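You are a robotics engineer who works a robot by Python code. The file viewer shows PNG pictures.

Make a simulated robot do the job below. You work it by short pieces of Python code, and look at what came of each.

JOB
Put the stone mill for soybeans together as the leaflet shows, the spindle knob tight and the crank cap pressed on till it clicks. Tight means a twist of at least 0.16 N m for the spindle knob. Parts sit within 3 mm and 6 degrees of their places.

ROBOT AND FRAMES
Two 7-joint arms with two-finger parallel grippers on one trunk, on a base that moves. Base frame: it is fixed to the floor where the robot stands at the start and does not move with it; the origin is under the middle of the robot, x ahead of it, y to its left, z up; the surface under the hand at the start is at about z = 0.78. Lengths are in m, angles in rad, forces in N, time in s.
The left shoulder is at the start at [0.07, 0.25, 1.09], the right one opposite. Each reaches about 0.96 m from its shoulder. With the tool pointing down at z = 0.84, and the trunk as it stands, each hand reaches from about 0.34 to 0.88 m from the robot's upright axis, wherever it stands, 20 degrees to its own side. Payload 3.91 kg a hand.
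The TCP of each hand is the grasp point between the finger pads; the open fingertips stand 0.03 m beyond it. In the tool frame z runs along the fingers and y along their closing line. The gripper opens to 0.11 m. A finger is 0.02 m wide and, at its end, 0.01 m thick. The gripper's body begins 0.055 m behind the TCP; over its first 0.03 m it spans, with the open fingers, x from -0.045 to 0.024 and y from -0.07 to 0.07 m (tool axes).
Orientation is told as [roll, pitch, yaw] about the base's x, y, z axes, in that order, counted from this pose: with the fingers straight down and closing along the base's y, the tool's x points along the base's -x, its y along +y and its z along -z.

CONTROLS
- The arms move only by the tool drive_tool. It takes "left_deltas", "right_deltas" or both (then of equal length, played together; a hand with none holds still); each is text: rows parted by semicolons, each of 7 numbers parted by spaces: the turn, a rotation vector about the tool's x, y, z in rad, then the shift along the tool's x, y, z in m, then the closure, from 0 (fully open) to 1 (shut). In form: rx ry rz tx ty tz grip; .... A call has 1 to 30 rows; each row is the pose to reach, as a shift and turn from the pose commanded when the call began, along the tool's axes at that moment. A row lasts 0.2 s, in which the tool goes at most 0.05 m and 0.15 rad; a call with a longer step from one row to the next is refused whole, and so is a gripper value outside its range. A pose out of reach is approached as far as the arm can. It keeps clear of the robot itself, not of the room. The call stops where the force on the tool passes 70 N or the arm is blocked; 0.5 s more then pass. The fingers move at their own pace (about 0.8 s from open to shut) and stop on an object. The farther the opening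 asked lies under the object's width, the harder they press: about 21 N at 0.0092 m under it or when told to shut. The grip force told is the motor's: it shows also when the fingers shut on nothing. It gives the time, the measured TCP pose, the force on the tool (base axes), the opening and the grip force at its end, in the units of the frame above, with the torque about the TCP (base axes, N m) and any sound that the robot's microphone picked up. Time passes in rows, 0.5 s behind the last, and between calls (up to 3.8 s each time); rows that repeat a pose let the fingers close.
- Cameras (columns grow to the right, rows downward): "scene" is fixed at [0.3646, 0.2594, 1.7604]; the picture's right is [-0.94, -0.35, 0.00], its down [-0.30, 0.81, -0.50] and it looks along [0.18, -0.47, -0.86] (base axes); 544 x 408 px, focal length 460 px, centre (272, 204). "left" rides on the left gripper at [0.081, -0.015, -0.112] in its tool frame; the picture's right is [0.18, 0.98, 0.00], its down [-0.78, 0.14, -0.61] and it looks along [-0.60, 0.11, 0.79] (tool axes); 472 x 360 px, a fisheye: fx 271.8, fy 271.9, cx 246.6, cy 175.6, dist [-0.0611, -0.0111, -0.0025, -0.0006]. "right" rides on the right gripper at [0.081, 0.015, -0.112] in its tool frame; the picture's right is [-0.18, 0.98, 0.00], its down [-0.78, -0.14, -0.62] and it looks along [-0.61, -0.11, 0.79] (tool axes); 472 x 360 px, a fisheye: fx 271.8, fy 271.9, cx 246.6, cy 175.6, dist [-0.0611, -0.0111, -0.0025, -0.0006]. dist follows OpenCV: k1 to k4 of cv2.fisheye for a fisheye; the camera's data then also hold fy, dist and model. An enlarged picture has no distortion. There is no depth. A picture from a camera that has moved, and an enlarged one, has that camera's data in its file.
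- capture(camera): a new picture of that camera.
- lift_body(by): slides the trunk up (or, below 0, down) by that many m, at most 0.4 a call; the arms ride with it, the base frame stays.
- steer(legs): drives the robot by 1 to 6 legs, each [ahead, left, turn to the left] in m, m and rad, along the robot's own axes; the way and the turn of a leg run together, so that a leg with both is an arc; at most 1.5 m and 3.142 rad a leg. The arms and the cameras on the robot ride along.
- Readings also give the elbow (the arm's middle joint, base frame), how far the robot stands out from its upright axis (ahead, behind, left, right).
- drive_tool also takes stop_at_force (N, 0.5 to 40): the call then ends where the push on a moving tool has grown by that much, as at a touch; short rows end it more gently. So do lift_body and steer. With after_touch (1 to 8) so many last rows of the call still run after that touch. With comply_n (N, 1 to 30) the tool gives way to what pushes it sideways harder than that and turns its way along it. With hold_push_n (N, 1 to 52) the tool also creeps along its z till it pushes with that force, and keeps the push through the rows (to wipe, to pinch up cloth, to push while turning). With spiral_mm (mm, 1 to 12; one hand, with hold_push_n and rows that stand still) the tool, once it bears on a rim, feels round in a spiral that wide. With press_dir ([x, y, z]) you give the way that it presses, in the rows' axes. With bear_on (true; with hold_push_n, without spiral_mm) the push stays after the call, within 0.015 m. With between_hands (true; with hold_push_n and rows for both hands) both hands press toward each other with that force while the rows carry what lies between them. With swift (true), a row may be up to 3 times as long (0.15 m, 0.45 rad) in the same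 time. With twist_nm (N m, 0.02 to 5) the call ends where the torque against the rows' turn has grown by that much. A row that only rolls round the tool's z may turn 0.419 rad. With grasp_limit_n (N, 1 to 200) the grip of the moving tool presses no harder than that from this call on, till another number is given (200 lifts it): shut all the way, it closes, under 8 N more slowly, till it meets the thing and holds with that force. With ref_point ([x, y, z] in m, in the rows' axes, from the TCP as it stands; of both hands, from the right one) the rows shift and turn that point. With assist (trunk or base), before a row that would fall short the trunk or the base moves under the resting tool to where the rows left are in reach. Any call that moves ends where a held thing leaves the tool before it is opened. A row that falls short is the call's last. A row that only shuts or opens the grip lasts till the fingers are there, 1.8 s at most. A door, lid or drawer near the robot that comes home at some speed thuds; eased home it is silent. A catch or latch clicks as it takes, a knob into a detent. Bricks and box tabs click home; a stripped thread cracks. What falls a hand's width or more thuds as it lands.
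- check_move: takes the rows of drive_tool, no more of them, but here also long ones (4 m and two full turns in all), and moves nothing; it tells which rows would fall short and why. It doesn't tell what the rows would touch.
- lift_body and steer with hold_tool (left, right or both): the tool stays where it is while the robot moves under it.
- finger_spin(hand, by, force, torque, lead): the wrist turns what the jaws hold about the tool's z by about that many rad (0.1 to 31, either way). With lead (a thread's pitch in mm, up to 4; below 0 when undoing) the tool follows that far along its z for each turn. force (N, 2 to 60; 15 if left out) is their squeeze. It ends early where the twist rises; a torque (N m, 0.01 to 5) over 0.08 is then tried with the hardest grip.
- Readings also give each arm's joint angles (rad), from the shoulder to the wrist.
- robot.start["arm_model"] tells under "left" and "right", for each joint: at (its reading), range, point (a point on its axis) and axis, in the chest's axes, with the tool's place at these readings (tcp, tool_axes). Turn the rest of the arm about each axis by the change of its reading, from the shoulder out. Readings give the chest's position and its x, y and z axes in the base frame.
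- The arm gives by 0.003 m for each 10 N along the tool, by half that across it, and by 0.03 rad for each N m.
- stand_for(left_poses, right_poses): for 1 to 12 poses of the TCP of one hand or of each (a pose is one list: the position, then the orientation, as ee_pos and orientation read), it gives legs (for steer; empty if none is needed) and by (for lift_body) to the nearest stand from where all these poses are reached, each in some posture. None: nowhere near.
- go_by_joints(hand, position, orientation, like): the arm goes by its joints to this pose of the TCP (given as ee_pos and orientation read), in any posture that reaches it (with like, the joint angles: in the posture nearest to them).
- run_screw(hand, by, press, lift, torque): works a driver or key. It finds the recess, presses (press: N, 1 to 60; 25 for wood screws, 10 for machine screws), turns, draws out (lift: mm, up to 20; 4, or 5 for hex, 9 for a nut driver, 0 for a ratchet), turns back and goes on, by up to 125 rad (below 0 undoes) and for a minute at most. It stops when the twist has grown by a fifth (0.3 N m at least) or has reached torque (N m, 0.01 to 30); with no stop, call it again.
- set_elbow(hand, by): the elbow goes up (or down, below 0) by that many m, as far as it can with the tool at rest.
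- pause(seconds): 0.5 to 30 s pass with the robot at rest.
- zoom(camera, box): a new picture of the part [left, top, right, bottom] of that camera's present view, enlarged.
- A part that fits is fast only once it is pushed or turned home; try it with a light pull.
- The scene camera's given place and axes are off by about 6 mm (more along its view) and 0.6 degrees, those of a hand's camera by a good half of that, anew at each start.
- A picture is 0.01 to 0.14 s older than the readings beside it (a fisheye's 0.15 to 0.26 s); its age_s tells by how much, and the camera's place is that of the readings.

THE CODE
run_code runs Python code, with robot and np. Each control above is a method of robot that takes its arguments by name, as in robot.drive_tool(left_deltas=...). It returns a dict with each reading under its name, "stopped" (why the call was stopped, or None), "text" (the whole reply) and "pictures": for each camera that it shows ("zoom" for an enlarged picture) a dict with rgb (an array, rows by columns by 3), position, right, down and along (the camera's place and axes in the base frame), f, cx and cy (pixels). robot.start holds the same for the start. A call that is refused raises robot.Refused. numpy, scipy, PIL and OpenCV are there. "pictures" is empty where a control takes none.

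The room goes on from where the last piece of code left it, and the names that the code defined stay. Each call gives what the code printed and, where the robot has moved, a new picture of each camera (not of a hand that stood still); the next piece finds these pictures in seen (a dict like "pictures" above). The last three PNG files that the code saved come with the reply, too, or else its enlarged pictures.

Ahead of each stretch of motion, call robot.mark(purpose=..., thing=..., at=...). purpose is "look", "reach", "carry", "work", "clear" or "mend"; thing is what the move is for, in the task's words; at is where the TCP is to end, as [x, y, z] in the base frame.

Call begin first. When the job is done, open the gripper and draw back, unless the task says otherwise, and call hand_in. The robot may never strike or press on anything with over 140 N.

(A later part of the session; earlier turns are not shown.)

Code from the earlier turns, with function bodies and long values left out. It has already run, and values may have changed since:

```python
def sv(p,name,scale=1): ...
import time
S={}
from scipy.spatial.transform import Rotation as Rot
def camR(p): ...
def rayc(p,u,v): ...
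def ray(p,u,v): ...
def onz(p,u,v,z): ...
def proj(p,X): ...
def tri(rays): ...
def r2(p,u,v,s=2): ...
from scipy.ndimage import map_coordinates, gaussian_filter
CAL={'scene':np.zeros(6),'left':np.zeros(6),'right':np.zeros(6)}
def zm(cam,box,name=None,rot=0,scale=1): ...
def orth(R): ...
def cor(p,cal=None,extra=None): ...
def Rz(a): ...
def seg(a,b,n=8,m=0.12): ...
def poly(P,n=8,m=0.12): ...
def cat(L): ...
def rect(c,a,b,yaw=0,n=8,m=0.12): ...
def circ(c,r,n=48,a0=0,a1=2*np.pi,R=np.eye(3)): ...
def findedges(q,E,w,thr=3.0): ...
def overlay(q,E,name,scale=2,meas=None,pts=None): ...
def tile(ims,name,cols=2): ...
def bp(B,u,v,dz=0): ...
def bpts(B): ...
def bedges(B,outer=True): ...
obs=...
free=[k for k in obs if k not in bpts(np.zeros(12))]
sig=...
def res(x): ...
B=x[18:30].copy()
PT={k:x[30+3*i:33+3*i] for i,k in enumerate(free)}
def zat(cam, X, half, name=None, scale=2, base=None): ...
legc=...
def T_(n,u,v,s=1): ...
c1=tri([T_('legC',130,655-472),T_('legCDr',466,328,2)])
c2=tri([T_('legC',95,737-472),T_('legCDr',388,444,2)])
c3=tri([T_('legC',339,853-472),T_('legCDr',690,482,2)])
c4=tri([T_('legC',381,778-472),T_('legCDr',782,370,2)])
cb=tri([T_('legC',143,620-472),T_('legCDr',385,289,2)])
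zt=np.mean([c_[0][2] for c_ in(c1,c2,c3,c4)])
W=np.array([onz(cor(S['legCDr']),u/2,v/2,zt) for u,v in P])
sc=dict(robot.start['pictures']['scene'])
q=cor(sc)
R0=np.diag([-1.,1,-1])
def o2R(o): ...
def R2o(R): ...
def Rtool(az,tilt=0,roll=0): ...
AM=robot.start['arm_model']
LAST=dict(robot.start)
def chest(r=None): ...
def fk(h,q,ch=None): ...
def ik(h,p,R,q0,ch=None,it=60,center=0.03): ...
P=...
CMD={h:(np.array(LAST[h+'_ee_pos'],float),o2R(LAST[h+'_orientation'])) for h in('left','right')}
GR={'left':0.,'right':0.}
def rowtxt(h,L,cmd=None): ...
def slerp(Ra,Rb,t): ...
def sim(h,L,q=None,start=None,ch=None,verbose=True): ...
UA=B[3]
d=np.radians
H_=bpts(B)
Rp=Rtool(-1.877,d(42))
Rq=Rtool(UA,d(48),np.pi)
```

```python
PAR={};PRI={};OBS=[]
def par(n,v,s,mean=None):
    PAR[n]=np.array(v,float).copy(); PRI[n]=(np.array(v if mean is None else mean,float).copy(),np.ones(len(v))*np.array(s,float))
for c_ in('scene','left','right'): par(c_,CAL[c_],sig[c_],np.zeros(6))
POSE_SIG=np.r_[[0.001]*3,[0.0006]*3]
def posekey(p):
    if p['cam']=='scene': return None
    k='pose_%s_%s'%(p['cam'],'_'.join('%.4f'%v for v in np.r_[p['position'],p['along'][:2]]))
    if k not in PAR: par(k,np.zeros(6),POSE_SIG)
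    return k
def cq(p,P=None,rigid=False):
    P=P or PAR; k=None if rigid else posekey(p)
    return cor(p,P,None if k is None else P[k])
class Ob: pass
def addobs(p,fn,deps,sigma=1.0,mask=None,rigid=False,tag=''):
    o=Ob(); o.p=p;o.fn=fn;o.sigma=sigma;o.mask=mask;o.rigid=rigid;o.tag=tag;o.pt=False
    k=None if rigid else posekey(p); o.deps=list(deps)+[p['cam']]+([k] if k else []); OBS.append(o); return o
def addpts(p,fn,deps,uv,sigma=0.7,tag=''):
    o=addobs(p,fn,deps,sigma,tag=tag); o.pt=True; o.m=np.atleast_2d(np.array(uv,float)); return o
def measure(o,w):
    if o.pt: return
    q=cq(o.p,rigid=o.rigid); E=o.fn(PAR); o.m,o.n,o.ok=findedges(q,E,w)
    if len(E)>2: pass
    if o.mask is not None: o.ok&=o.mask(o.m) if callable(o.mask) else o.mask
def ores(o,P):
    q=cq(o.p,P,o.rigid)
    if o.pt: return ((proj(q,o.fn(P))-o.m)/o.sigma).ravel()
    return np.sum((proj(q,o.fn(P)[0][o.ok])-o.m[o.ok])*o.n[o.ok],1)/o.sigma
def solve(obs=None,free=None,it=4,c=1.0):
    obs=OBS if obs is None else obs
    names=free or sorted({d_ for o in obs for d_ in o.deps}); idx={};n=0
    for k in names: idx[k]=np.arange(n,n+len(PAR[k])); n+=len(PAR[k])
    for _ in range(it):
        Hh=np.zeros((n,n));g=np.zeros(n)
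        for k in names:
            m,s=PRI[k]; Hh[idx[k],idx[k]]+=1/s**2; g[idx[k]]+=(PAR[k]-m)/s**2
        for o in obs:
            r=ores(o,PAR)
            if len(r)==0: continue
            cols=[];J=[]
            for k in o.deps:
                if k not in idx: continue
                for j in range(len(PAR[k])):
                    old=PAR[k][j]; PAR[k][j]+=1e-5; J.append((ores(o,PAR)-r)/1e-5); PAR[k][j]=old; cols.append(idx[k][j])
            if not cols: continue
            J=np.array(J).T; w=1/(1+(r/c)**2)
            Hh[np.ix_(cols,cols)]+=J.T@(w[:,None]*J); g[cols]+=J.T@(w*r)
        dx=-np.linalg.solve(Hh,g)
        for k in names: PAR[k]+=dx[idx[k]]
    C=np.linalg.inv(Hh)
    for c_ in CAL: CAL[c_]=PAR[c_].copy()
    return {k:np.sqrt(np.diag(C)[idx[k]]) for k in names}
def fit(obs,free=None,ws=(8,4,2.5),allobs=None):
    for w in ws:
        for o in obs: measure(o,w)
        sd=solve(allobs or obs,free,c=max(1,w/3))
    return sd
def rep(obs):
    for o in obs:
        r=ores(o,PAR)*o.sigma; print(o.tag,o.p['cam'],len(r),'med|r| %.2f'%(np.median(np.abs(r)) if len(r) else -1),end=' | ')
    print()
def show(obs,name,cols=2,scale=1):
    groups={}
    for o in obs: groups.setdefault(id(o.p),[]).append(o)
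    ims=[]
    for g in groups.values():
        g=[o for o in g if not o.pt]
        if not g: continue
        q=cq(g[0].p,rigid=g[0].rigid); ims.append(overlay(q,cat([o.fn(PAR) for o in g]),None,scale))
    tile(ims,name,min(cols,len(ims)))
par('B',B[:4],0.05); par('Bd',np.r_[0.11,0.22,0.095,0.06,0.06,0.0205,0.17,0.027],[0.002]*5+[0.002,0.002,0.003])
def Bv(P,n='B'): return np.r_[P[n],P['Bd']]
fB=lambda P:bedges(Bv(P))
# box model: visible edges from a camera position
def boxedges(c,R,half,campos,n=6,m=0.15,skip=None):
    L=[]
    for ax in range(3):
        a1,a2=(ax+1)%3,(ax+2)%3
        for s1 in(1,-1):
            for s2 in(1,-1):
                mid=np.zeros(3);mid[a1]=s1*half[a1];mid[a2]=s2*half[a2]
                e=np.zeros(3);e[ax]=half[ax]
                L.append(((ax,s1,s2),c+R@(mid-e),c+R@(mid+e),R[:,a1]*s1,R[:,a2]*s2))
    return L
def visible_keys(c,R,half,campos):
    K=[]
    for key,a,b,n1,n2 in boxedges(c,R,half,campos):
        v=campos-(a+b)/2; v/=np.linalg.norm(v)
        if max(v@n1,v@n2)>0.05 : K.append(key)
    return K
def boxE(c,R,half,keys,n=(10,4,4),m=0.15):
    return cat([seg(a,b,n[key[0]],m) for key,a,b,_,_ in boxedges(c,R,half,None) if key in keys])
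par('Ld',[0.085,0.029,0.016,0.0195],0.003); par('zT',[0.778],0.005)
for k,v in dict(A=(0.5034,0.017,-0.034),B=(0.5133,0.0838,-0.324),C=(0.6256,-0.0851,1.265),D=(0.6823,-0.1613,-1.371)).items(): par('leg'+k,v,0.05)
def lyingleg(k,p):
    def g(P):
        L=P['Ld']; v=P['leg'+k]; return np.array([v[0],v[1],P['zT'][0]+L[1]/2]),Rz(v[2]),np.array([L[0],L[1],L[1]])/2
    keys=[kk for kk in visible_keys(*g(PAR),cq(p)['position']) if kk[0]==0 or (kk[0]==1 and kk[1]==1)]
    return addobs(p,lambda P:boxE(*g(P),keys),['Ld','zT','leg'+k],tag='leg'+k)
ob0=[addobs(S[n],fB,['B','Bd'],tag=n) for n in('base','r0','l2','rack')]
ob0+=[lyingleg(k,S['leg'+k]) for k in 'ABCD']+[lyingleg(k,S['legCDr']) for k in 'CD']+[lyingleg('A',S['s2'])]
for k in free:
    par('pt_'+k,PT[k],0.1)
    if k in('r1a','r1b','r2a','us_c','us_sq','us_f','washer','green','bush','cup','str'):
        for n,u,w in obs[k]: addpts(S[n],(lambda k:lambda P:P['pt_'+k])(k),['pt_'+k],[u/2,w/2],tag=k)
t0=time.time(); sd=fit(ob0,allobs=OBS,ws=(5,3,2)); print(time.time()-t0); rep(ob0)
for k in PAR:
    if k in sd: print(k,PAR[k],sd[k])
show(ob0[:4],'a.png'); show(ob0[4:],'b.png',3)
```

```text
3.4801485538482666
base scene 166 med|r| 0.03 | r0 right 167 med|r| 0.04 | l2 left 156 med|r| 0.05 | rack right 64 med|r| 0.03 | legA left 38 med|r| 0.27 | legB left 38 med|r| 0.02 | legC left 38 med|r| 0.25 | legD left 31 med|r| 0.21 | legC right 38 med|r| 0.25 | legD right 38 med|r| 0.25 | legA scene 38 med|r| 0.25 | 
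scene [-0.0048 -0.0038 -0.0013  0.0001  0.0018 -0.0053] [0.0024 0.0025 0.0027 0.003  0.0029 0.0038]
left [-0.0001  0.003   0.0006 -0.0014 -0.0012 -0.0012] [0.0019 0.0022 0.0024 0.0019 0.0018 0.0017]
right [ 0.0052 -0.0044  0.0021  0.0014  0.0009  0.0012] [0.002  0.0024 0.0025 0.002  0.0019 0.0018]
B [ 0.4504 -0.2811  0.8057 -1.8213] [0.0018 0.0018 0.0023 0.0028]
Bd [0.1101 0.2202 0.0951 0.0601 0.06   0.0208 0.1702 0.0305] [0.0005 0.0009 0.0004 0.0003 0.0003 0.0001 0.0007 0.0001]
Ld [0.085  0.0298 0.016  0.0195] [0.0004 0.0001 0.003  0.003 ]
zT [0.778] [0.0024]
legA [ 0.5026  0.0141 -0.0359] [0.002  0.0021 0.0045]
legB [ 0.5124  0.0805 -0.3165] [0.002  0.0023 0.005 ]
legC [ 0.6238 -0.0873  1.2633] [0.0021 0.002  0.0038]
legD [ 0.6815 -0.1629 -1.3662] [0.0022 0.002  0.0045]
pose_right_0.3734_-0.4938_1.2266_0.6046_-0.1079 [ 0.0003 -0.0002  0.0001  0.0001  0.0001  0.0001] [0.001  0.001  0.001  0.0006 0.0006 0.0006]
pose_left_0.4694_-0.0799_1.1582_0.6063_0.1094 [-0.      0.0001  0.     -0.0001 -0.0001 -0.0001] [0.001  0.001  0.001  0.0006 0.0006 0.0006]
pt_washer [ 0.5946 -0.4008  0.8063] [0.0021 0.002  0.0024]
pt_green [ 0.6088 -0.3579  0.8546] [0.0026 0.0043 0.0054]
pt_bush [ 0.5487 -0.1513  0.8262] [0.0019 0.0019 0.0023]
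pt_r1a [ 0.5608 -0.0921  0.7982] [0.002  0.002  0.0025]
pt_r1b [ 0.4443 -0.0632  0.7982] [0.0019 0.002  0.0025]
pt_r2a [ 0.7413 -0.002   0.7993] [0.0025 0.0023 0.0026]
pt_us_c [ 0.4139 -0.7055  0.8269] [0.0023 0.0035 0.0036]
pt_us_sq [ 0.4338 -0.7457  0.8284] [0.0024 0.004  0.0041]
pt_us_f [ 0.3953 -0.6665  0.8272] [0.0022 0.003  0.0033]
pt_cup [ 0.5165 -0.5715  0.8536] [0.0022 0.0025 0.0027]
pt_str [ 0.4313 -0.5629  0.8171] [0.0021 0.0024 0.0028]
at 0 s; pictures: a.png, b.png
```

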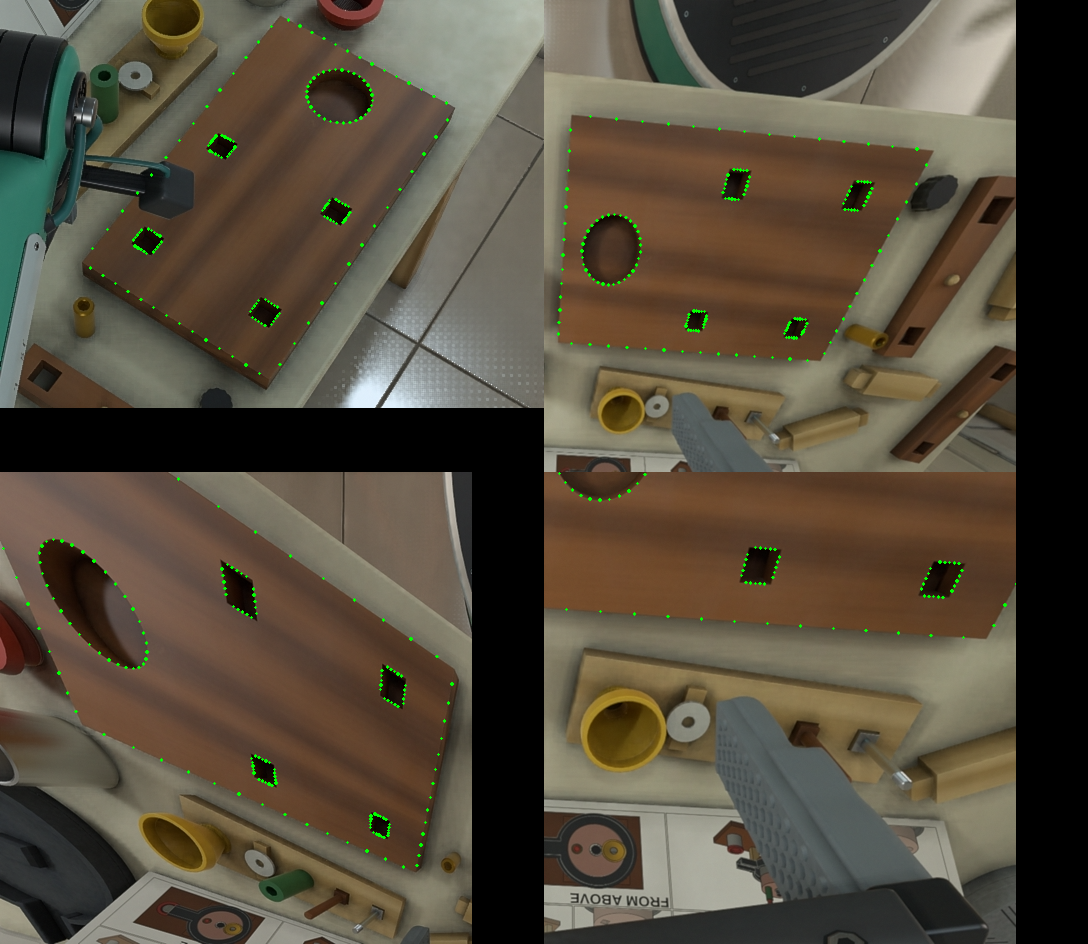

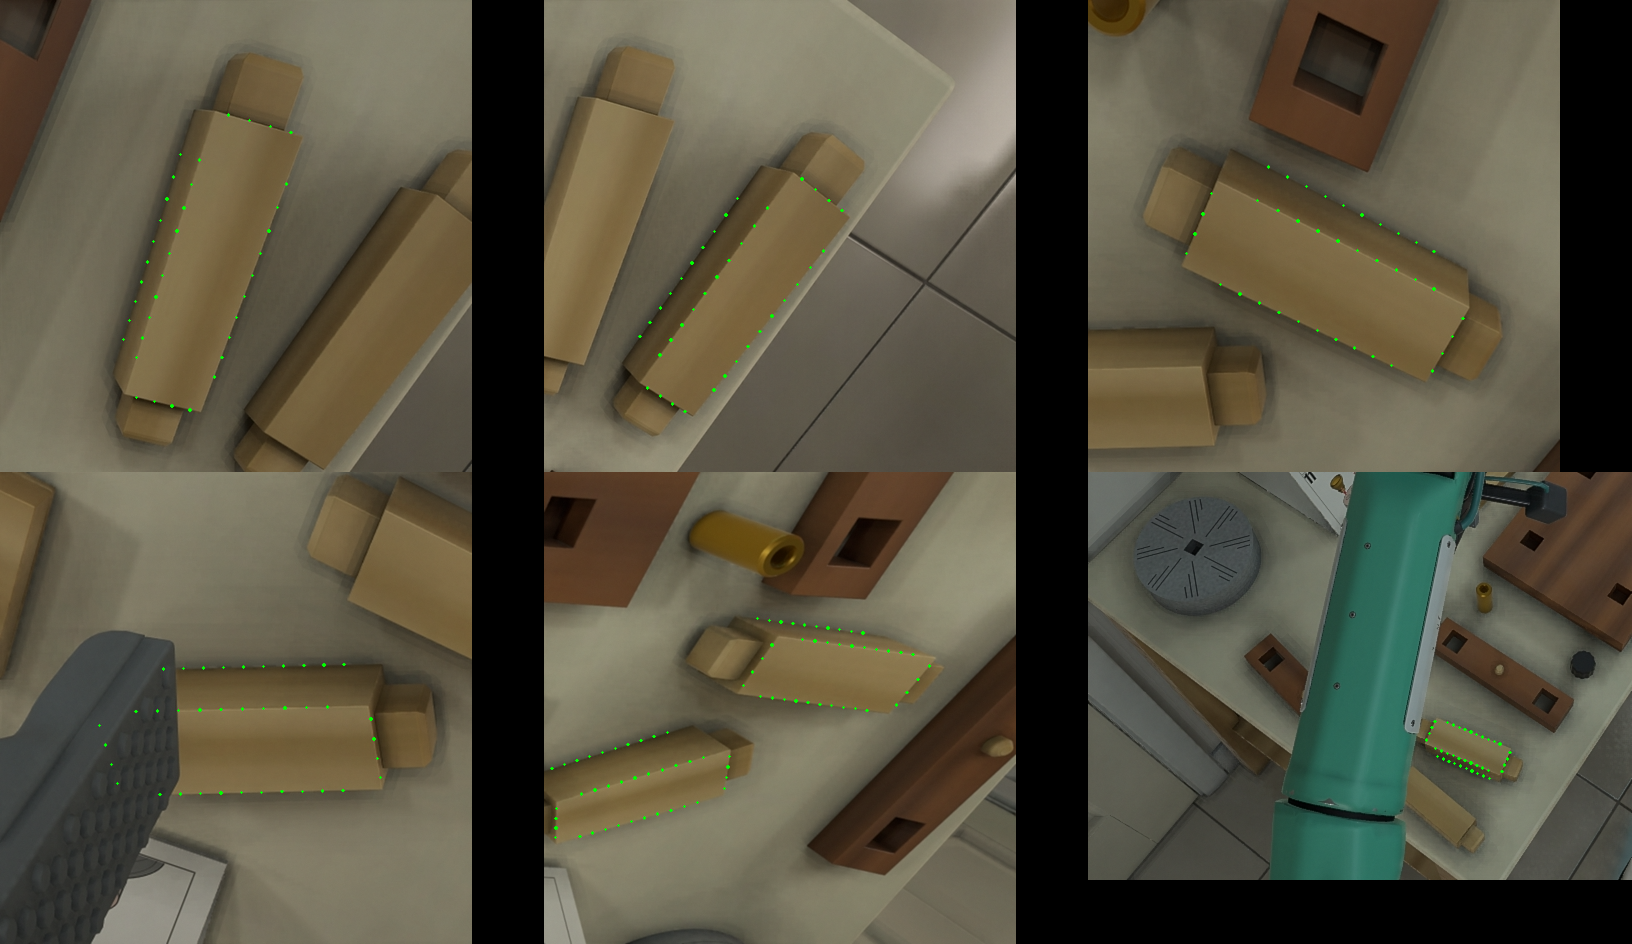

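```python
def findedges(q,E,w,thr=3.0):
    X,T=E[:2]; u=proj(q,X); t=proj(q,X+1e-4*T)-u; t/=np.linalg.norm(t,axis=1)[:,None]; n=np.c_[-t[:,1],t[:,0]]
    img=q['rgb'].astype(float); H,W=img.shape[:2]
    s=np.arange(-w-3,w+3.01,0.25); prof=0
    for o in(-2,-1,0,1,2):
        P=u[:,None,:]+s[None,:,None]*n[:,None,:]+o*t[:,None,:]-0.5
        prof=prof+np.stack([map_coordinates(img[...,c],[P[...,1],P[...,0]],order=1,mode='nearest') for c in range(3)],-1)/5
    g=np.linalg.norm(gaussian_filter(prof,(0,3.5,0),order=(0,1,0),mode='nearest'),axis=2)*4
    pk=np.zeros_like(g,bool); pk[:,1:-1]=(g[:,1:-1]>=g[:,:-2])&(g[:,1:-1]>g[:,2:]); pk&=(np.abs(s)<=w)
    sc_=g*pk*np.exp(-0.5*(s/(1.2*w))**2); i=np.clip(np.argmax(sc_,axis=1),1,len(s)-2); ar=np.arange(len(i))
    a,b,c=g[ar,i-1],g[ar,i],g[ar,i+1]; off=np.clip(0.5*(a-c)/(a-2*b+c-1e-9),-1,1)*0.25
    front=((X-q['position'])@q['along'])>0.02
    ok=(sc_.max(1)>0)&(b>thr)&(u[:,0]>3)&(u[:,0]<W-3)&(u[:,1]>3)&(u[:,1]<H-3)&front
    return u+(s[i]+off)[:,None]*n,n,ok
sd=fit(ob0,allobs=OBS,ws=(3,2)); rep(ob0)
for k in('scene','left','right','B','Bd','Ld','zT','legA','legB','legC','legD'): print(k,PAR[k],sd[k])
from scipy.ndimage import uniform_filter1d
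def dense(h,W,blend=1.2,start=None):
    p,R=start or CMD[h]; pts=[(np.array(p,float),R,GR[h])]
    for w in W:
        pts.append((np.array(w[0],float) if w[0] is not None else pts[-1][0], w[1] if len(w)>1 and w[1] is not None else pts[-1][1], w[2] if len(w)>2 and w[2] is not None else pts[-1][2]))
    P=[pts[0][0]];Q=[Rot.from_matrix(pts[0][1]).as_quat()];G=[pts[0][2]];ds=0.02
    for (pa,Ra,ga),(pb,Rb,gb) in zip(pts[:-1],pts[1:]):
        rv=Rot.from_matrix(Ra.T@Rb).as_rotvec()
        L=max(np.linalg.norm(pb-pa)/0.046,np.linalg.norm(rv)/0.14,1e-3); n=max(2,int(np.ceil(L/ds)))
        t=np.arange(1,n+1)/n; qq=(Rot.from_matrix(Ra)*Rot.from_rotvec(t[:,None]*rv)).as_quat()
        for k in range(n):
            P.append(pa+(pb-pa)*t[k]); Q.append(qq[k]*np.sign(qq[k]@Q[-1])); G.append(ga+(gb-ga)*t[k])
    A=np.c_[P,Q]; m=min(int(blend/ds/2),len(A)-1)
    if m>0 and len(W)>1:
        Ap=np.vstack([2*A[0]-A[m:0:-1],A,2*A[-1]-A[-2:-m-2:-1]]); A=uniform_filter1d(Ap,2*m+1,axis=0)[m:-m]
    return np.c_[A,G],(len(A)-1)*ds
def timing(L,speed=1.0,acc=0.45,n=None):
    # trapezoid; returns fractions at each row
    v=min(speed,np.sqrt(L*acc)); T=L/v+v/acc; N=n or max(1,int(np.ceil(T-0.3)))
    t=np.arange(1,N+1)/N*T; ta=v/acc
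    s=np.where(t<ta,0.5*acc*t**2,np.where(t<T-ta,v*(t-ta/2),L-0.5*acc*(T-t)**2))
    return s/L
def sample(A,fr):
    x=fr*(len(A)-1); M=np.array([np.interp(x,np.arange(len(A)),A[:,j]) for j in range(8)]).T
    return [(m[:3],Rot.from_quat(m[3:7]).as_matrix(),m[7]) for m in M]
def plan(speed=1.0,blend=1.2,hold=0,**hw):
    D={h:dense(h,W,blend) for h,W in hw.items() if W}
    N=max(len(timing(L,speed)) for A,L in D.values())
    while True:
        out={h:sample(A,timing(L,speed,n=N)) for h,(A,L) in D.items()}; ok=True
        for h,rows in out.items():
            pr=CMD[h]
            for r in rows:
                if np.linalg.norm(r[0]-pr[0])>0.0495 or Rot.from_matrix(pr[1].T@r[1]).magnitude()>0.149: ok=False
                pr=r
        if ok: break
        N+=1
    return {h:r+[r[-1]]*hold for h,r in out.items()}
LOG=[]
def meas(h,r=None):
    r=r or LAST; return np.array(r[h+'_ee_pos'],float),o2R(r[h+'_orientation'])
def upd(r):
    LAST.update({k:v for k,v in r.items()}); LOG.append({k:v for k,v in r.items() if k!='pictures'})
def brief(hs=('left','right')):
    for h in hs:
        p,R=meas(h); print(h,'t',LAST['time'],'pos',p,'err mm',np.round((p-CMD[h][0])*1000,1),'rot',np.round(Rot.from_matrix(R@CMD[h][1].T).as_rotvec(),3),'F',LAST[h+'_force'],'T',LAST[h+'_torque'],'w',LAST[h+'_grip_width'],LAST[h+'_finger_force'],'q',np.round(LAST[h+'_joint angles'],2))
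STD=('time','left_','right_','trunk travel','robot x','stands out','chest','at ')
def extra(r): 
    t=[l for l in r['text'].split('\n') if not l.startswith(STD)]
    if t: print('>>',' / '.join(t))
def run(rows,resync=False,**kw):
    n=len(next(iter(rows.values()))); k=int(np.ceil(n/30)); b=np.linspace(0,n,k+1).round().astype(int)
    for i,j in zip(b[:-1],b[1:]):
        r=robot.drive_tool(**{h+'_deltas':rowtxt(h,L[i:j]) for h,L in rows.items()},**kw); upd(r); extra(r)
        for h,L in rows.items():
            GR[h]=L[j-1][2]; CMD[h]=(L[j-1][0].copy(),L[j-1][1].copy())
        if r['stopped'] or resync:
            brief(list(rows))
            for h in rows: CMD[h]=meas(h)
            if r['stopped']: print('STOPPED',r['stopped'])
            return r
    brief(list(rows)); return r
def go(left=None,right=None,speed=1.0,blend=1.2,hold=0,**kw):
    return run(plan(speed,blend,hold,left=left,right=right),**kw)
def chk(left=None,right=None):
    a={}
    for h,W in(('left',left),('right',right)):
        if W: a[h+'_deltas']=rowtxt(h,[(w[0],w[1],0) for w in W])
    print(robot.check_move(**a)['text'])
def gw(w): return float(np.clip(1-w/0.11,0,1))
def legpick(k,az_hint,tilt=d(42),up=0.018):
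    v=PAR['leg'+k]; az=v[2] if np.cos(v[2]-az_hint)>0 else v[2]+np.pi
    R=Rtool(az,tilt); h=np.array([np.cos(az),np.sin(az),0])
    low=0.03*np.cos(tilt)+0.01*np.sin(tilt)
    ztcp=PAR['zT'][0]+0.004+low
    c=np.array([v[0],v[1],PAR['zT'][0]+PAR['Ld'][1]/2]); gp=c-h*up
    t=(ztcp-c[2])/np.cos(tilt)
    return gp-R[:,2]*t,R,c,h
pC,RC,cC,hC=legpick('C',-1.87); print(pC,R2o(RC))
pre=pC-RC[:,2]*0.03+[0,0,0.055]
chk(left=[(pre,RC),(pC,RC),(pC+[0,0,0.12],RC),([0.55,-0.2,0.95],RC@Rz(-np.pi/2)),(H_['hFR']+[0,0,0.07],Rq)])
print(len(plan(left=[(pre,RC,gw(0.055))])['left']))
```

```text
base scene 167 med|r| 0.10 | r0 right 167 med|r| 0.12 | l2 left 156 med|r| 0.12 | rack right 64 med|r| 0.11 | legA left 38 med|r| 0.27 | legB left 38 med|r| 0.06 | legC left 38 med|r| 0.22 | legD left 31 med|r| 0.23 | legC right 38 med|r| 0.22 | legD right 38 med|r| 0.23 | legA scene 38 med|r| 0.21 | 
scene [-0.0052 -0.0041 -0.0012  0.0005  0.0014 -0.0058] [0.0024 0.0025 0.0027 0.003  0.0029 0.0038]
left [-0.0001  0.0031  0.0007 -0.0014 -0.0012 -0.0012] [0.0019 0.0022 0.0024 0.0019 0.0018 0.0017]
right [ 0.0053 -0.0045  0.0022  0.0014  0.0009  0.0013] [0.002  0.0024 0.0025 0.002  0.0019 0.0018]
B [ 0.4504 -0.2811  0.8057 -1.8214] [0.0018 0.0018 0.0023 0.0028]
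Bd [0.1101 0.2202 0.0951 0.0601 0.06   0.0207 0.1702 0.0305] [0.0005 0.0009 0.0004 0.0003 0.0003 0.0001 0.0007 0.0001]
Ld [0.085  0.0298 0.016  0.0195] [0.0004 0.0001 0.003  0.003 ]
zT [0.7778] [0.0024]
legA [ 0.5026  0.0143 -0.0358] [0.002  0.0021 0.0045]
legB [ 0.5124  0.0807 -0.3159] [0.002  0.0023 0.005 ]
legC [ 0.6238 -0.0872  1.2636] [0.0021 0.002  0.0039]
legD [ 0.6815 -0.1628 -1.3667] [0.0022 0.002  0.0045]
[ 0.6342 -0.0545  0.8108] [0.     0.733  1.2636]
left hand would fall short: row 5 (row 5: joint 7 at its end (1 is at the shoulder); short by 0.019 m and 0.489 rad; another posture of the arm reaches the last pose; with assist the robot looks for a place from which the rows are in reach)
13
at 0 s; pictures: scene
```

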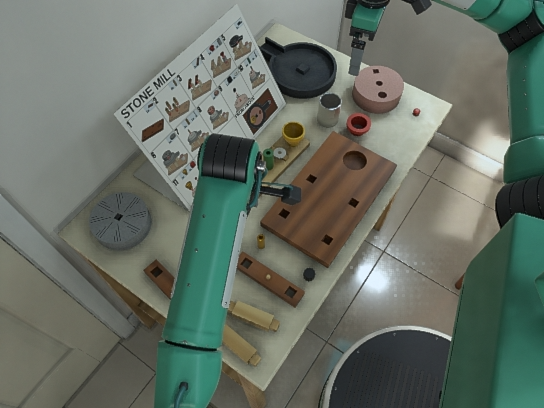

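```python
def rowtxt(h,L,cmd=None):
    p0,Rc=cmd or CMD[h]; prev=np.zeros(3); out=[]
    for p,R,g in L:
        rv=Rot.from_matrix(Rc.T@R).as_rotvec(); a=np.linalg.norm(rv)
        if a>1e-6:
            alt=rv*(1-2*np.pi/a)
            if np.linalg.norm(alt-prev)<np.linalg.norm(rv-prev): rv=alt
        prev=rv; out.append(' '.join('%.5f'%v for v in np.r_[rv,Rc.T@(np.array(p)-p0),np.clip(g,0,1)]))
    return '; '.join(out)
def chk(left=None,right=None):
    a={}
    for h,W in(('left',left),('right',right)):
        if W:
            L=[];pa,Ra=CMD[h]
            for w in W:
                p=np.array(w[0],float); n=int(Rot.from_matrix(Ra.T@w[1]).magnitude()/0.8)+1
                if left and right: n=3
                L+=[(pa+(p-pa)*t,slerp(Ra,w[1],t),0) for t in np.arange(1,n+1)/n]; pa,Ra=p,w[1]
            a[h+'_deltas']=rowtxt(h,L); print(h,len(L),'rows:',end=' ')
    print(robot.check_move(**a)['text'])
for hn in('hFR','hNR','hFL','hNL'):
    chk(left=[(pre,RC),(pC,RC),(pC+[0,0,0.12],RC),([0.55,-0.2,0.95],RC@Rz(-np.pi/2)),(H_[hn]+[0,0,0.12],Rq),(H_[hn]+[0,0,0.06],Rq)])
```

```text
left 10 rows: every row is in reach
left 10 rows: every row is in reach
left 10 rows: every row is in reach
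left 10 rows: every row is in reach
at 0 s; pictures: scene
```

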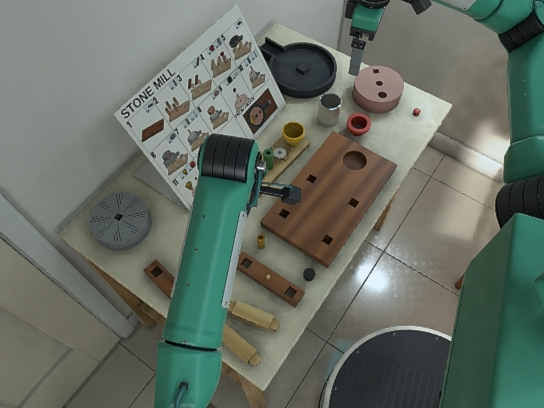

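```python
def snap(cam):
    p=dict(robot.capture(camera=cam)['pictures'][cam]); p['cam']=cam; return p
bl=snap('left'); br=snap('right'); bs=snap('scene')
THINGS=dict(rail1=([0.503,-0.077,0.795],0.095),rail2=([0.687,0.024,0.795],0.095),knob=([0.418,-0.12,0.79],0.03),bush=([0.549,-0.151,0.805],0.04),
 spindle=([0.644,-0.262,0.825],0.05),pin=([0.633,-0.305,0.825],0.05),sleeve=([0.609,-0.355,0.825],0.05),washer=([0.595,-0.401,0.805],0.03),hopper=([0.58,-0.45,0.82],0.05),
 cup=([0.5165,-0.5715,0.82],0.06),strainer=([0.431,-0.563,0.80],0.05),ustone=([0.414,-0.7055,0.805],0.085),basin=([0.66,-0.72,0.79],0.14),cap=([0.293,-0.677,0.786],0.025),lstone=([0.88,-0.084,0.80],0.085))
Z0={}
for k,(X,hf) in THINGS.items():
    for b in(bl,br,bs):
        u=proj(cq(b),X)[0]; Hh,Ww=b['rgb'].shape[:2]
        if 5<u[0]<Ww-5 and 5<u[1]<Hh-5:
            try: Z0[k,b['cam']]=zat(b['cam'],X,hf,base=b)
            except Exception as e: print(k,b['cam'],e)
print(list(Z0))
robot.mark(purpose='reach',thing='leg',at=list(map(float,pC)))
r=go(left=[(pre,RC,gw(0.055))])
```

```text
[('rail1', 'left'), ('rail1', 'right'), ('rail1', 'scene'), ('rail2', 'left'), ('rail2', 'scene'), ('knob', 'right'), ('knob', 'scene'), ('bush', 'left'), ('bush', 'right'), ('bush', 'scene'), ('spindle', 'left'), ('spindle', 'right'), ('spindle', 'scene'), ('pin', 'left'), ('pin', 'right'), ('pin', 'scene'), ('sleeve', 'left'), ('sleeve', 'right'), ('sleeve', 'scene'), ('washer', 'left'), ('washer', 'right'), ('washer', 'scene'), ('hopper', 'left'), ('hopper', 'right'), ('hopper', 'scene'), ('cup', 'right'), ('cup', 'scene'), ('strainer', 'left'), ('strainer', 'right'), ('strainer', 'scene'), ('ustone', 'right'), ('ustone', 'scene'), ('basin', 'right'), ('basin', 'scene'), ('cap', 'scene'), ('lstone', 'left'), ('lstone',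 'right'), ('lstone', 'scene')]
>> left joints allow a turn about the tool's z of: [1.92, -4.712]
left t 4.2 pos [ 0.6399 -0.0359  0.8895] err mm [-0.3 -0.5  1.4] rot [-0.001  0.005  0.   ] F [0.4, 0.5, -0.3] T [-0.01, 0.01, -0.01] w 0.0551 0.1 q [ 1.28  0.35 -1.26  1.34 -1.27  1.28 -1.  ]
at 4 s; pictures: scene, left, 074_zoom.png, 075_zoom.png, 076_zoom.png
```

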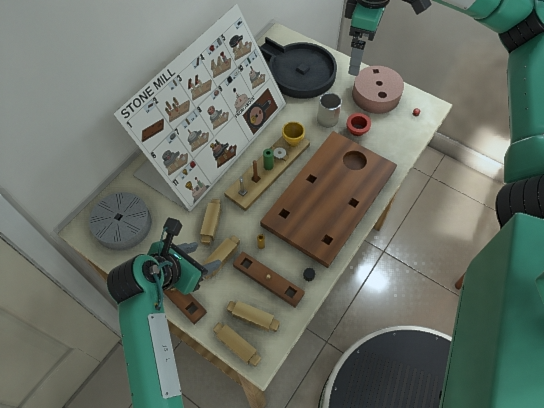

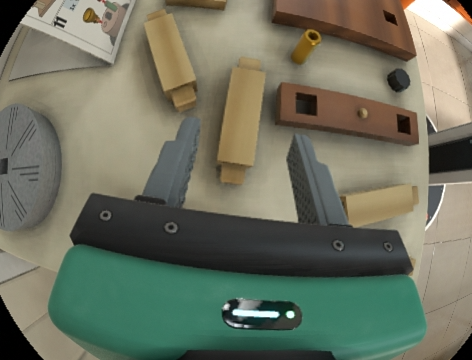

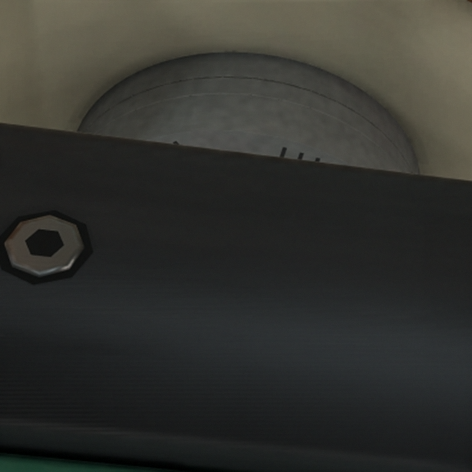

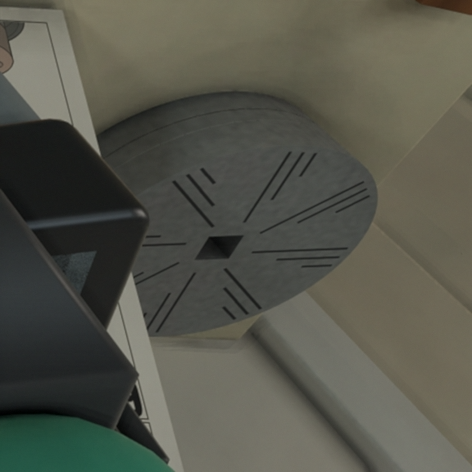

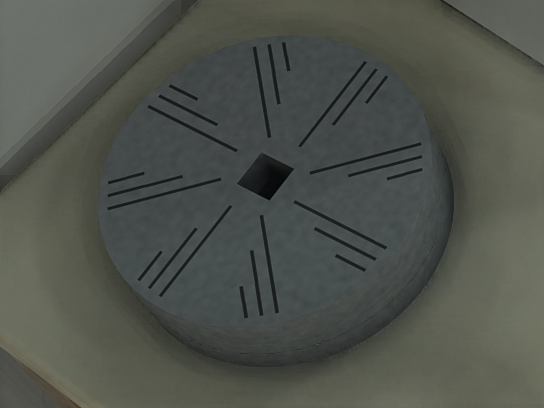

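```python
bl=snap('left'); bs=snap('scene')
print(bl['position'],bl['right'],bl['down'],bl['along'],LAST['left_ee_pos'],LAST['left_orientation'])
def legc3(k): return np.r_[PAR['leg'+k][:2],0.793]
new=[lyingleg('C',zat('left',legc3('C'),0.065,base=bl)),lyingleg('D',zat('left',legc3('D'),0.06,base=bl))]
new+=[lyingleg(k,zat('scene',legc3(k),0.08,base=bs)) for k in 'ABD']
pb=zat('left',[0.48,-0.2,0.805],0.11,base=bl); new.append(addobs(pb,fB,['B','Bd'],tag='B'))
pb=zat('scene',[0.44,-0.3,0.805],0.19,base=bs); new.append(addobs(pb,fB,['B','Bd'],tag='B'))
sd=fit(new,allobs=OBS,ws=(10,5,2.5)); rep(new)
for k in('scene','left','right','B','Bd','Ld','zT','legA','legB','legC','legD',posekey(bl)): print(k,PAR[k],sd[k])
show(new[:6],'a.png',3)
zm('scene',[165,120,255,210],'b.png',rot=-38,scale=1.7)
Z1={}
for k in('rail1','bush','knob','lstone'): Z1[k,'left']=zat('left',*THINGS[k],base=bl)
for k in('spindle','pin','sleeve'): Z1[k,'scene']=zat('scene',*THINGS[k],base=bs)
zat('scene',[0.61,-0.355,0.82],0.11,'c.png',base=bs);
```

```text
[ 0.6573 -0.0241  1.0261] [-0.9778  0.1705  0.1224] [ 0.164   0.9845 -0.0618] [-0.131  -0.0403 -0.9906] [0.6399, -0.0359, 0.8895] [0.006, 0.735, 1.268]
legC left 28 med|r| 0.17 | legD left 28 med|r| 0.09 | legA scene 38 med|r| 0.12 | legB scene 37 med|r| 0.30 | legD scene 38 med|r| 0.24 | B left 81 med|r| 0.10 | B scene 168 med|r| 0.07 | 
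scene [-0.0079 -0.0054 -0.0013  0.0016 -0.001  -0.0048] [0.0015 0.0016 0.0019 0.0017 0.0018 0.0029]
left [-0.0001  0.0024 -0.     -0.0009 -0.0016 -0.0001] [0.0012 0.0011 0.0019 0.0011 0.0009 0.0015]
right [ 0.0055 -0.0048  0.0021  0.0039  0.0006  0.0016] [0.0018 0.0018 0.002  0.0017 0.0014 0.0017]
B [ 0.4505 -0.2795  0.807  -1.8212] [0.0009 0.0013 0.0017 0.002 ]
Bd [0.1096 0.2193 0.0946 0.0598 0.0598 0.0207 0.1695 0.0303] [0.0003 0.0007 0.0003 0.0002 0.0002 0.0001 0.0005 0.0001]
Ld [0.0846 0.0297 0.016  0.0195] [0.0003 0.0001 0.003  0.003 ]
zT [0.779] [0.0017]
legA [ 0.5025  0.0146 -0.037 ] [0.0009 0.001  0.0033]
legB [ 0.5123  0.0807 -0.316 ] [0.0009 0.001  0.0037]
legC [ 0.6233 -0.0865  1.2627] [0.0009 0.001  0.0028]
legD [ 0.6808 -0.1617 -1.366 ] [0.001  0.0011 0.0029]
pose_left_0.6573_-0.0241_1.0261_-0.1310_-0.0403 [-0.0001 -0.0002 -0.0005 -0.0004 -0.0004  0.0008] [0.0009 0.0009 0.0008 0.0006 0.0006 0.0005]
at 4 s; pictures: a.png, b.png, c.png
```

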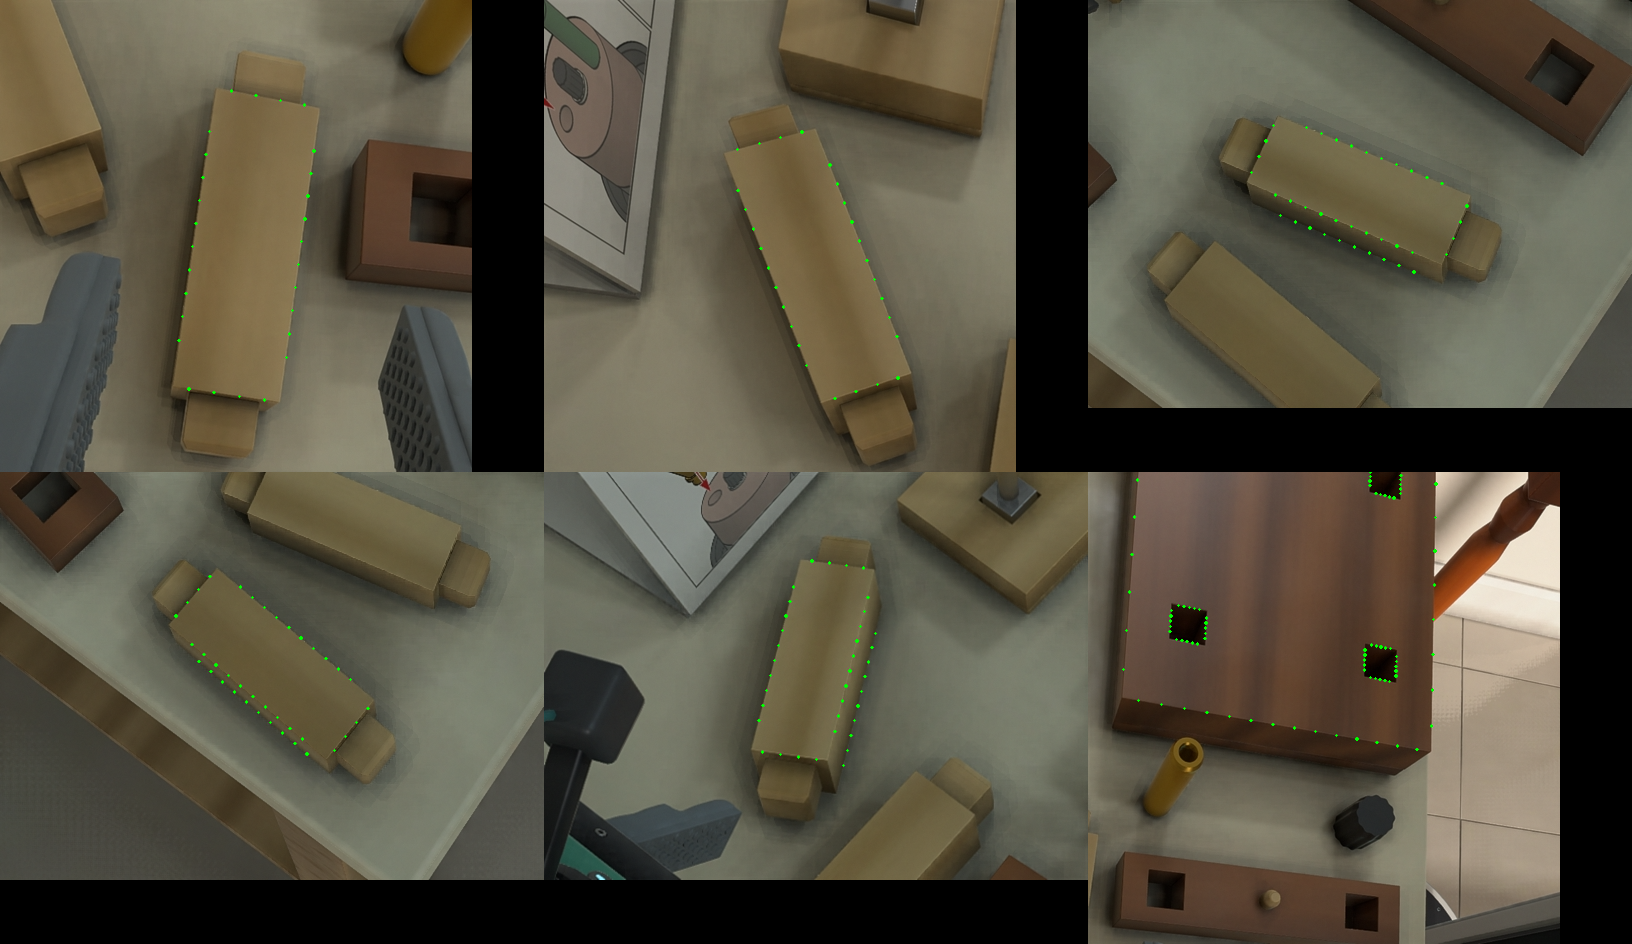

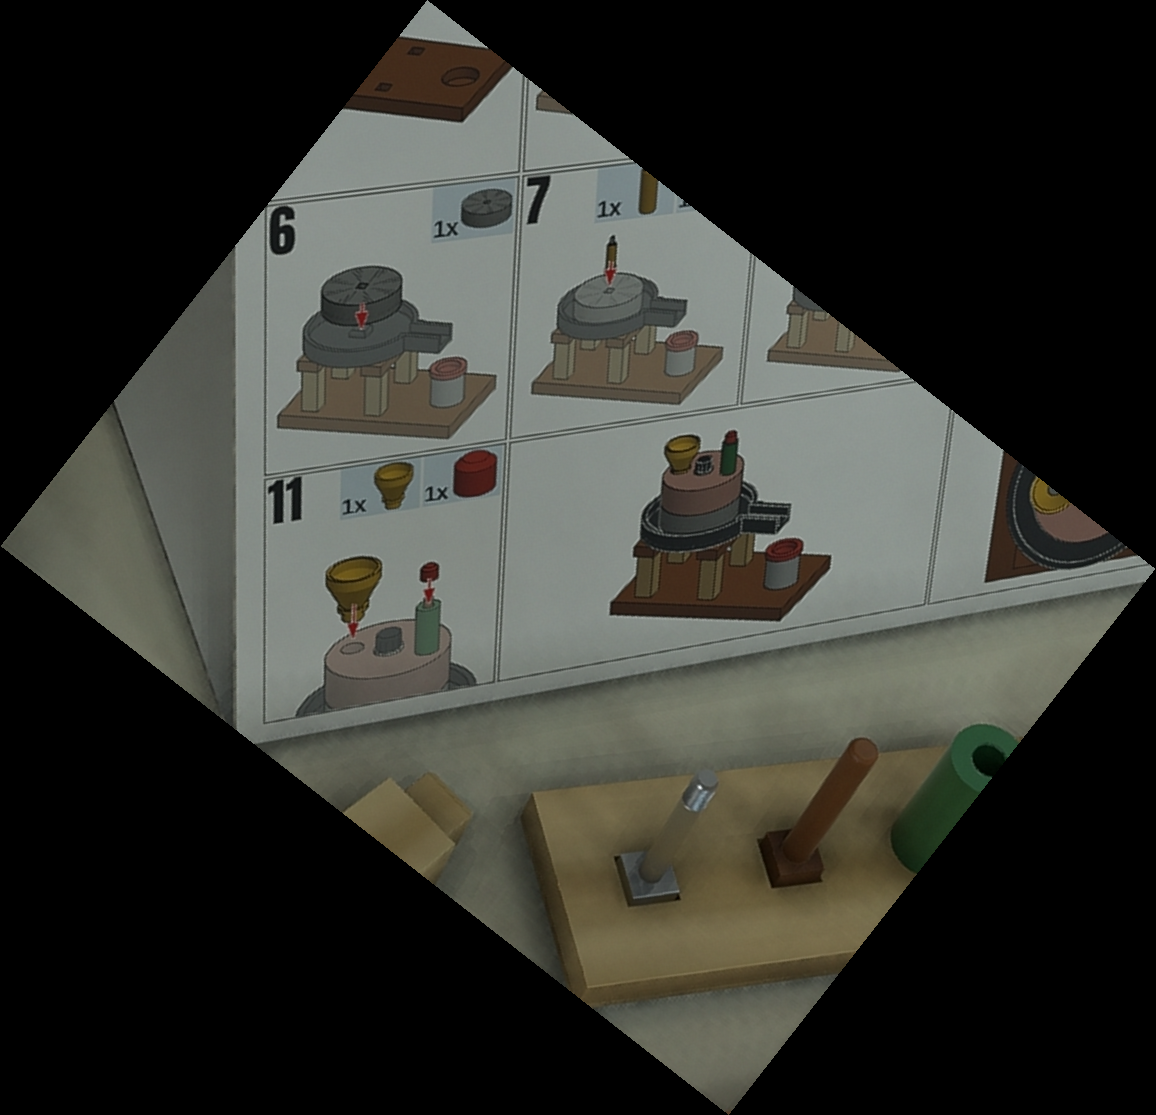

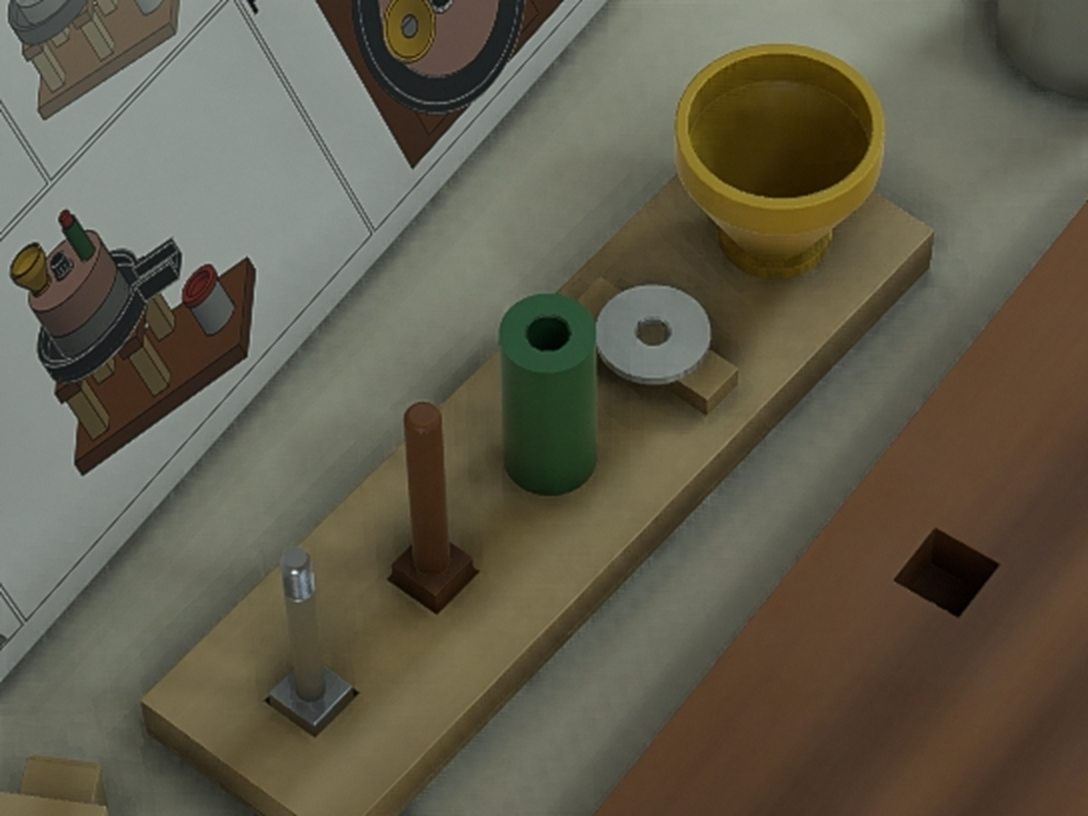

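```python
PRI['Bd']=(np.r_[0.11,0.22,0.095,0.06,0.06,0.0208,0.17,0.0305],np.r_[[0.0001]*5,0.001,0.0001,0.001])
PRI['Ld']=(np.r_[0.085,0.030,0.015,0.020],np.r_[0.0001,0.0002,0.002,0.002])
sd=solve()
for k in('scene','left','right','B','Bd','Ld','zT','legC'): print(k,PAR[k],sd[k])
MT={}
def mount_from(r_pos,r_ori,p):
    R=o2R(r_ori); return R.T@orth(camR(p)),R.T@(p['position']-np.array(r_pos))
print(mount_from(robot.start['left_ee_pos'],robot.start['left_orientation'],robot.start['pictures']['left']))
print(mount_from(LAST['left_ee_pos'],LAST['left_orientation'],bl))
print(mount_from(robot.start['right_ee_pos'],robot.start['right_orientation'],robot.start['pictures']['right']))
print(mount_from(LAST['right_ee_pos'],LAST['right_orientation'],snap('right')))
def grip(h,g=1.0,**kw):
    return run({h:[(CMD[h][0],CMD[h][1],g)]},**kw)
pC,RC,cC,hC=legpick('C',-1.87)
r=go(left=[(pC-RC[:,2]*0.015+[0,0,0.025],RC,gw(0.046)),(pC,RC)],speed=0.6)
r=grip('left')
bl=snap('left'); zat('left',legc3('C'),0.07,'a.png',base=bl); print(mount_from(LAST['left_ee_pos'],LAST['left_orientation'],bl))
```

```text
scene [-0.008  -0.0056 -0.0012  0.0019 -0.0014 -0.0075] [0.0015 0.0015 0.0018 0.0016 0.0018 0.0018]
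left [-0.0002  0.0024 -0.     -0.0013 -0.0015 -0.0003] [0.0012 0.0011 0.0019 0.001  0.0009 0.0014]
right [ 0.0055 -0.005   0.0021  0.0024  0.0009  0.0011] [0.0018 0.0018 0.002  0.0011 0.0013 0.0016]
B [ 0.4503 -0.2805  0.8061 -1.8213] [0.0009 0.001  0.0015 0.002 ]
Bd [0.11   0.22   0.095  0.06   0.06   0.0208 0.17   0.0304] [0.0001 0.0001 0.0001 0.0001 0.0001 0.0001 0.0001 0.0001]
Ld [0.085  0.0299 0.015  0.02  ] [0.0001 0.     0.002  0.002 ]
zT [0.7779] [0.0015]
legC [ 0.6237 -0.0867  1.2627] [0.0008 0.001  0.0028]
(array([[ 0.1776, -0.7757, -0.6056],
       [ 0.9841,  0.1412,  0.1078],
       [ 0.0019, -0.6151,  0.7884]]), array([ 0.0809, -0.0139, -0.1109]))
(array([[ 0.1776, -0.7748, -0.6067],
       [ 0.9841,  0.1408,  0.1083],
       [ 0.0015, -0.6163,  0.7875]]), array([ 0.0794, -0.0124, -0.1124]))
(array([[-0.1768, -0.7767, -0.6046],
       [ 0.9843, -0.1394, -0.1087],
       [ 0.0002, -0.6143,  0.7891]]), array([ 0.082 ,  0.0162, -0.1129]))
(array([[-0.1767, -0.7773, -0.6038],
       [ 0.9843, -0.1399, -0.1079],
       [-0.0006, -0.6134,  0.7898]]), array([ 0.0818,  0.0161, -0.113 ]))
>> left joints allow a turn about the tool's z of: [1.92, -4.887]
left t 5.3 pos [ 0.6335 -0.0531  0.8112] err mm [-0.6  1.   0.3] rot [-0.001  0.007  0.001] F [0.8, -0.4, 0.3] T [0.01, 0.0, -0.01] w 0.0459 0.0 q [ 1.19  0.31 -1.31  1.29 -1.33  1.2  -1.07]
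>> left joints allow a turn about the tool's z of: [1.92, -4.887]
left t 6.3 pos [ 0.6341 -0.0539  0.8112] err mm [-0.   0.2  0.3] rot [-0.005  0.     0.005] F [-0.4, 0.2, -0.4] T [0.05, 0.04, 0.02] w 0.0295 21.3 q [ 1.19  0.31 -1.3   1.29 -1.33  1.19 -1.07]
(array([[ 0.1778, -0.7749, -0.6065],
       [ 0.9841,  0.139 ,  0.1109],
       [-0.0017, -0.6166,  0.7873]]), array([ 0.0795, -0.0133, -0.1118]))
at 6 s; pictures: scene, left, a.png
```

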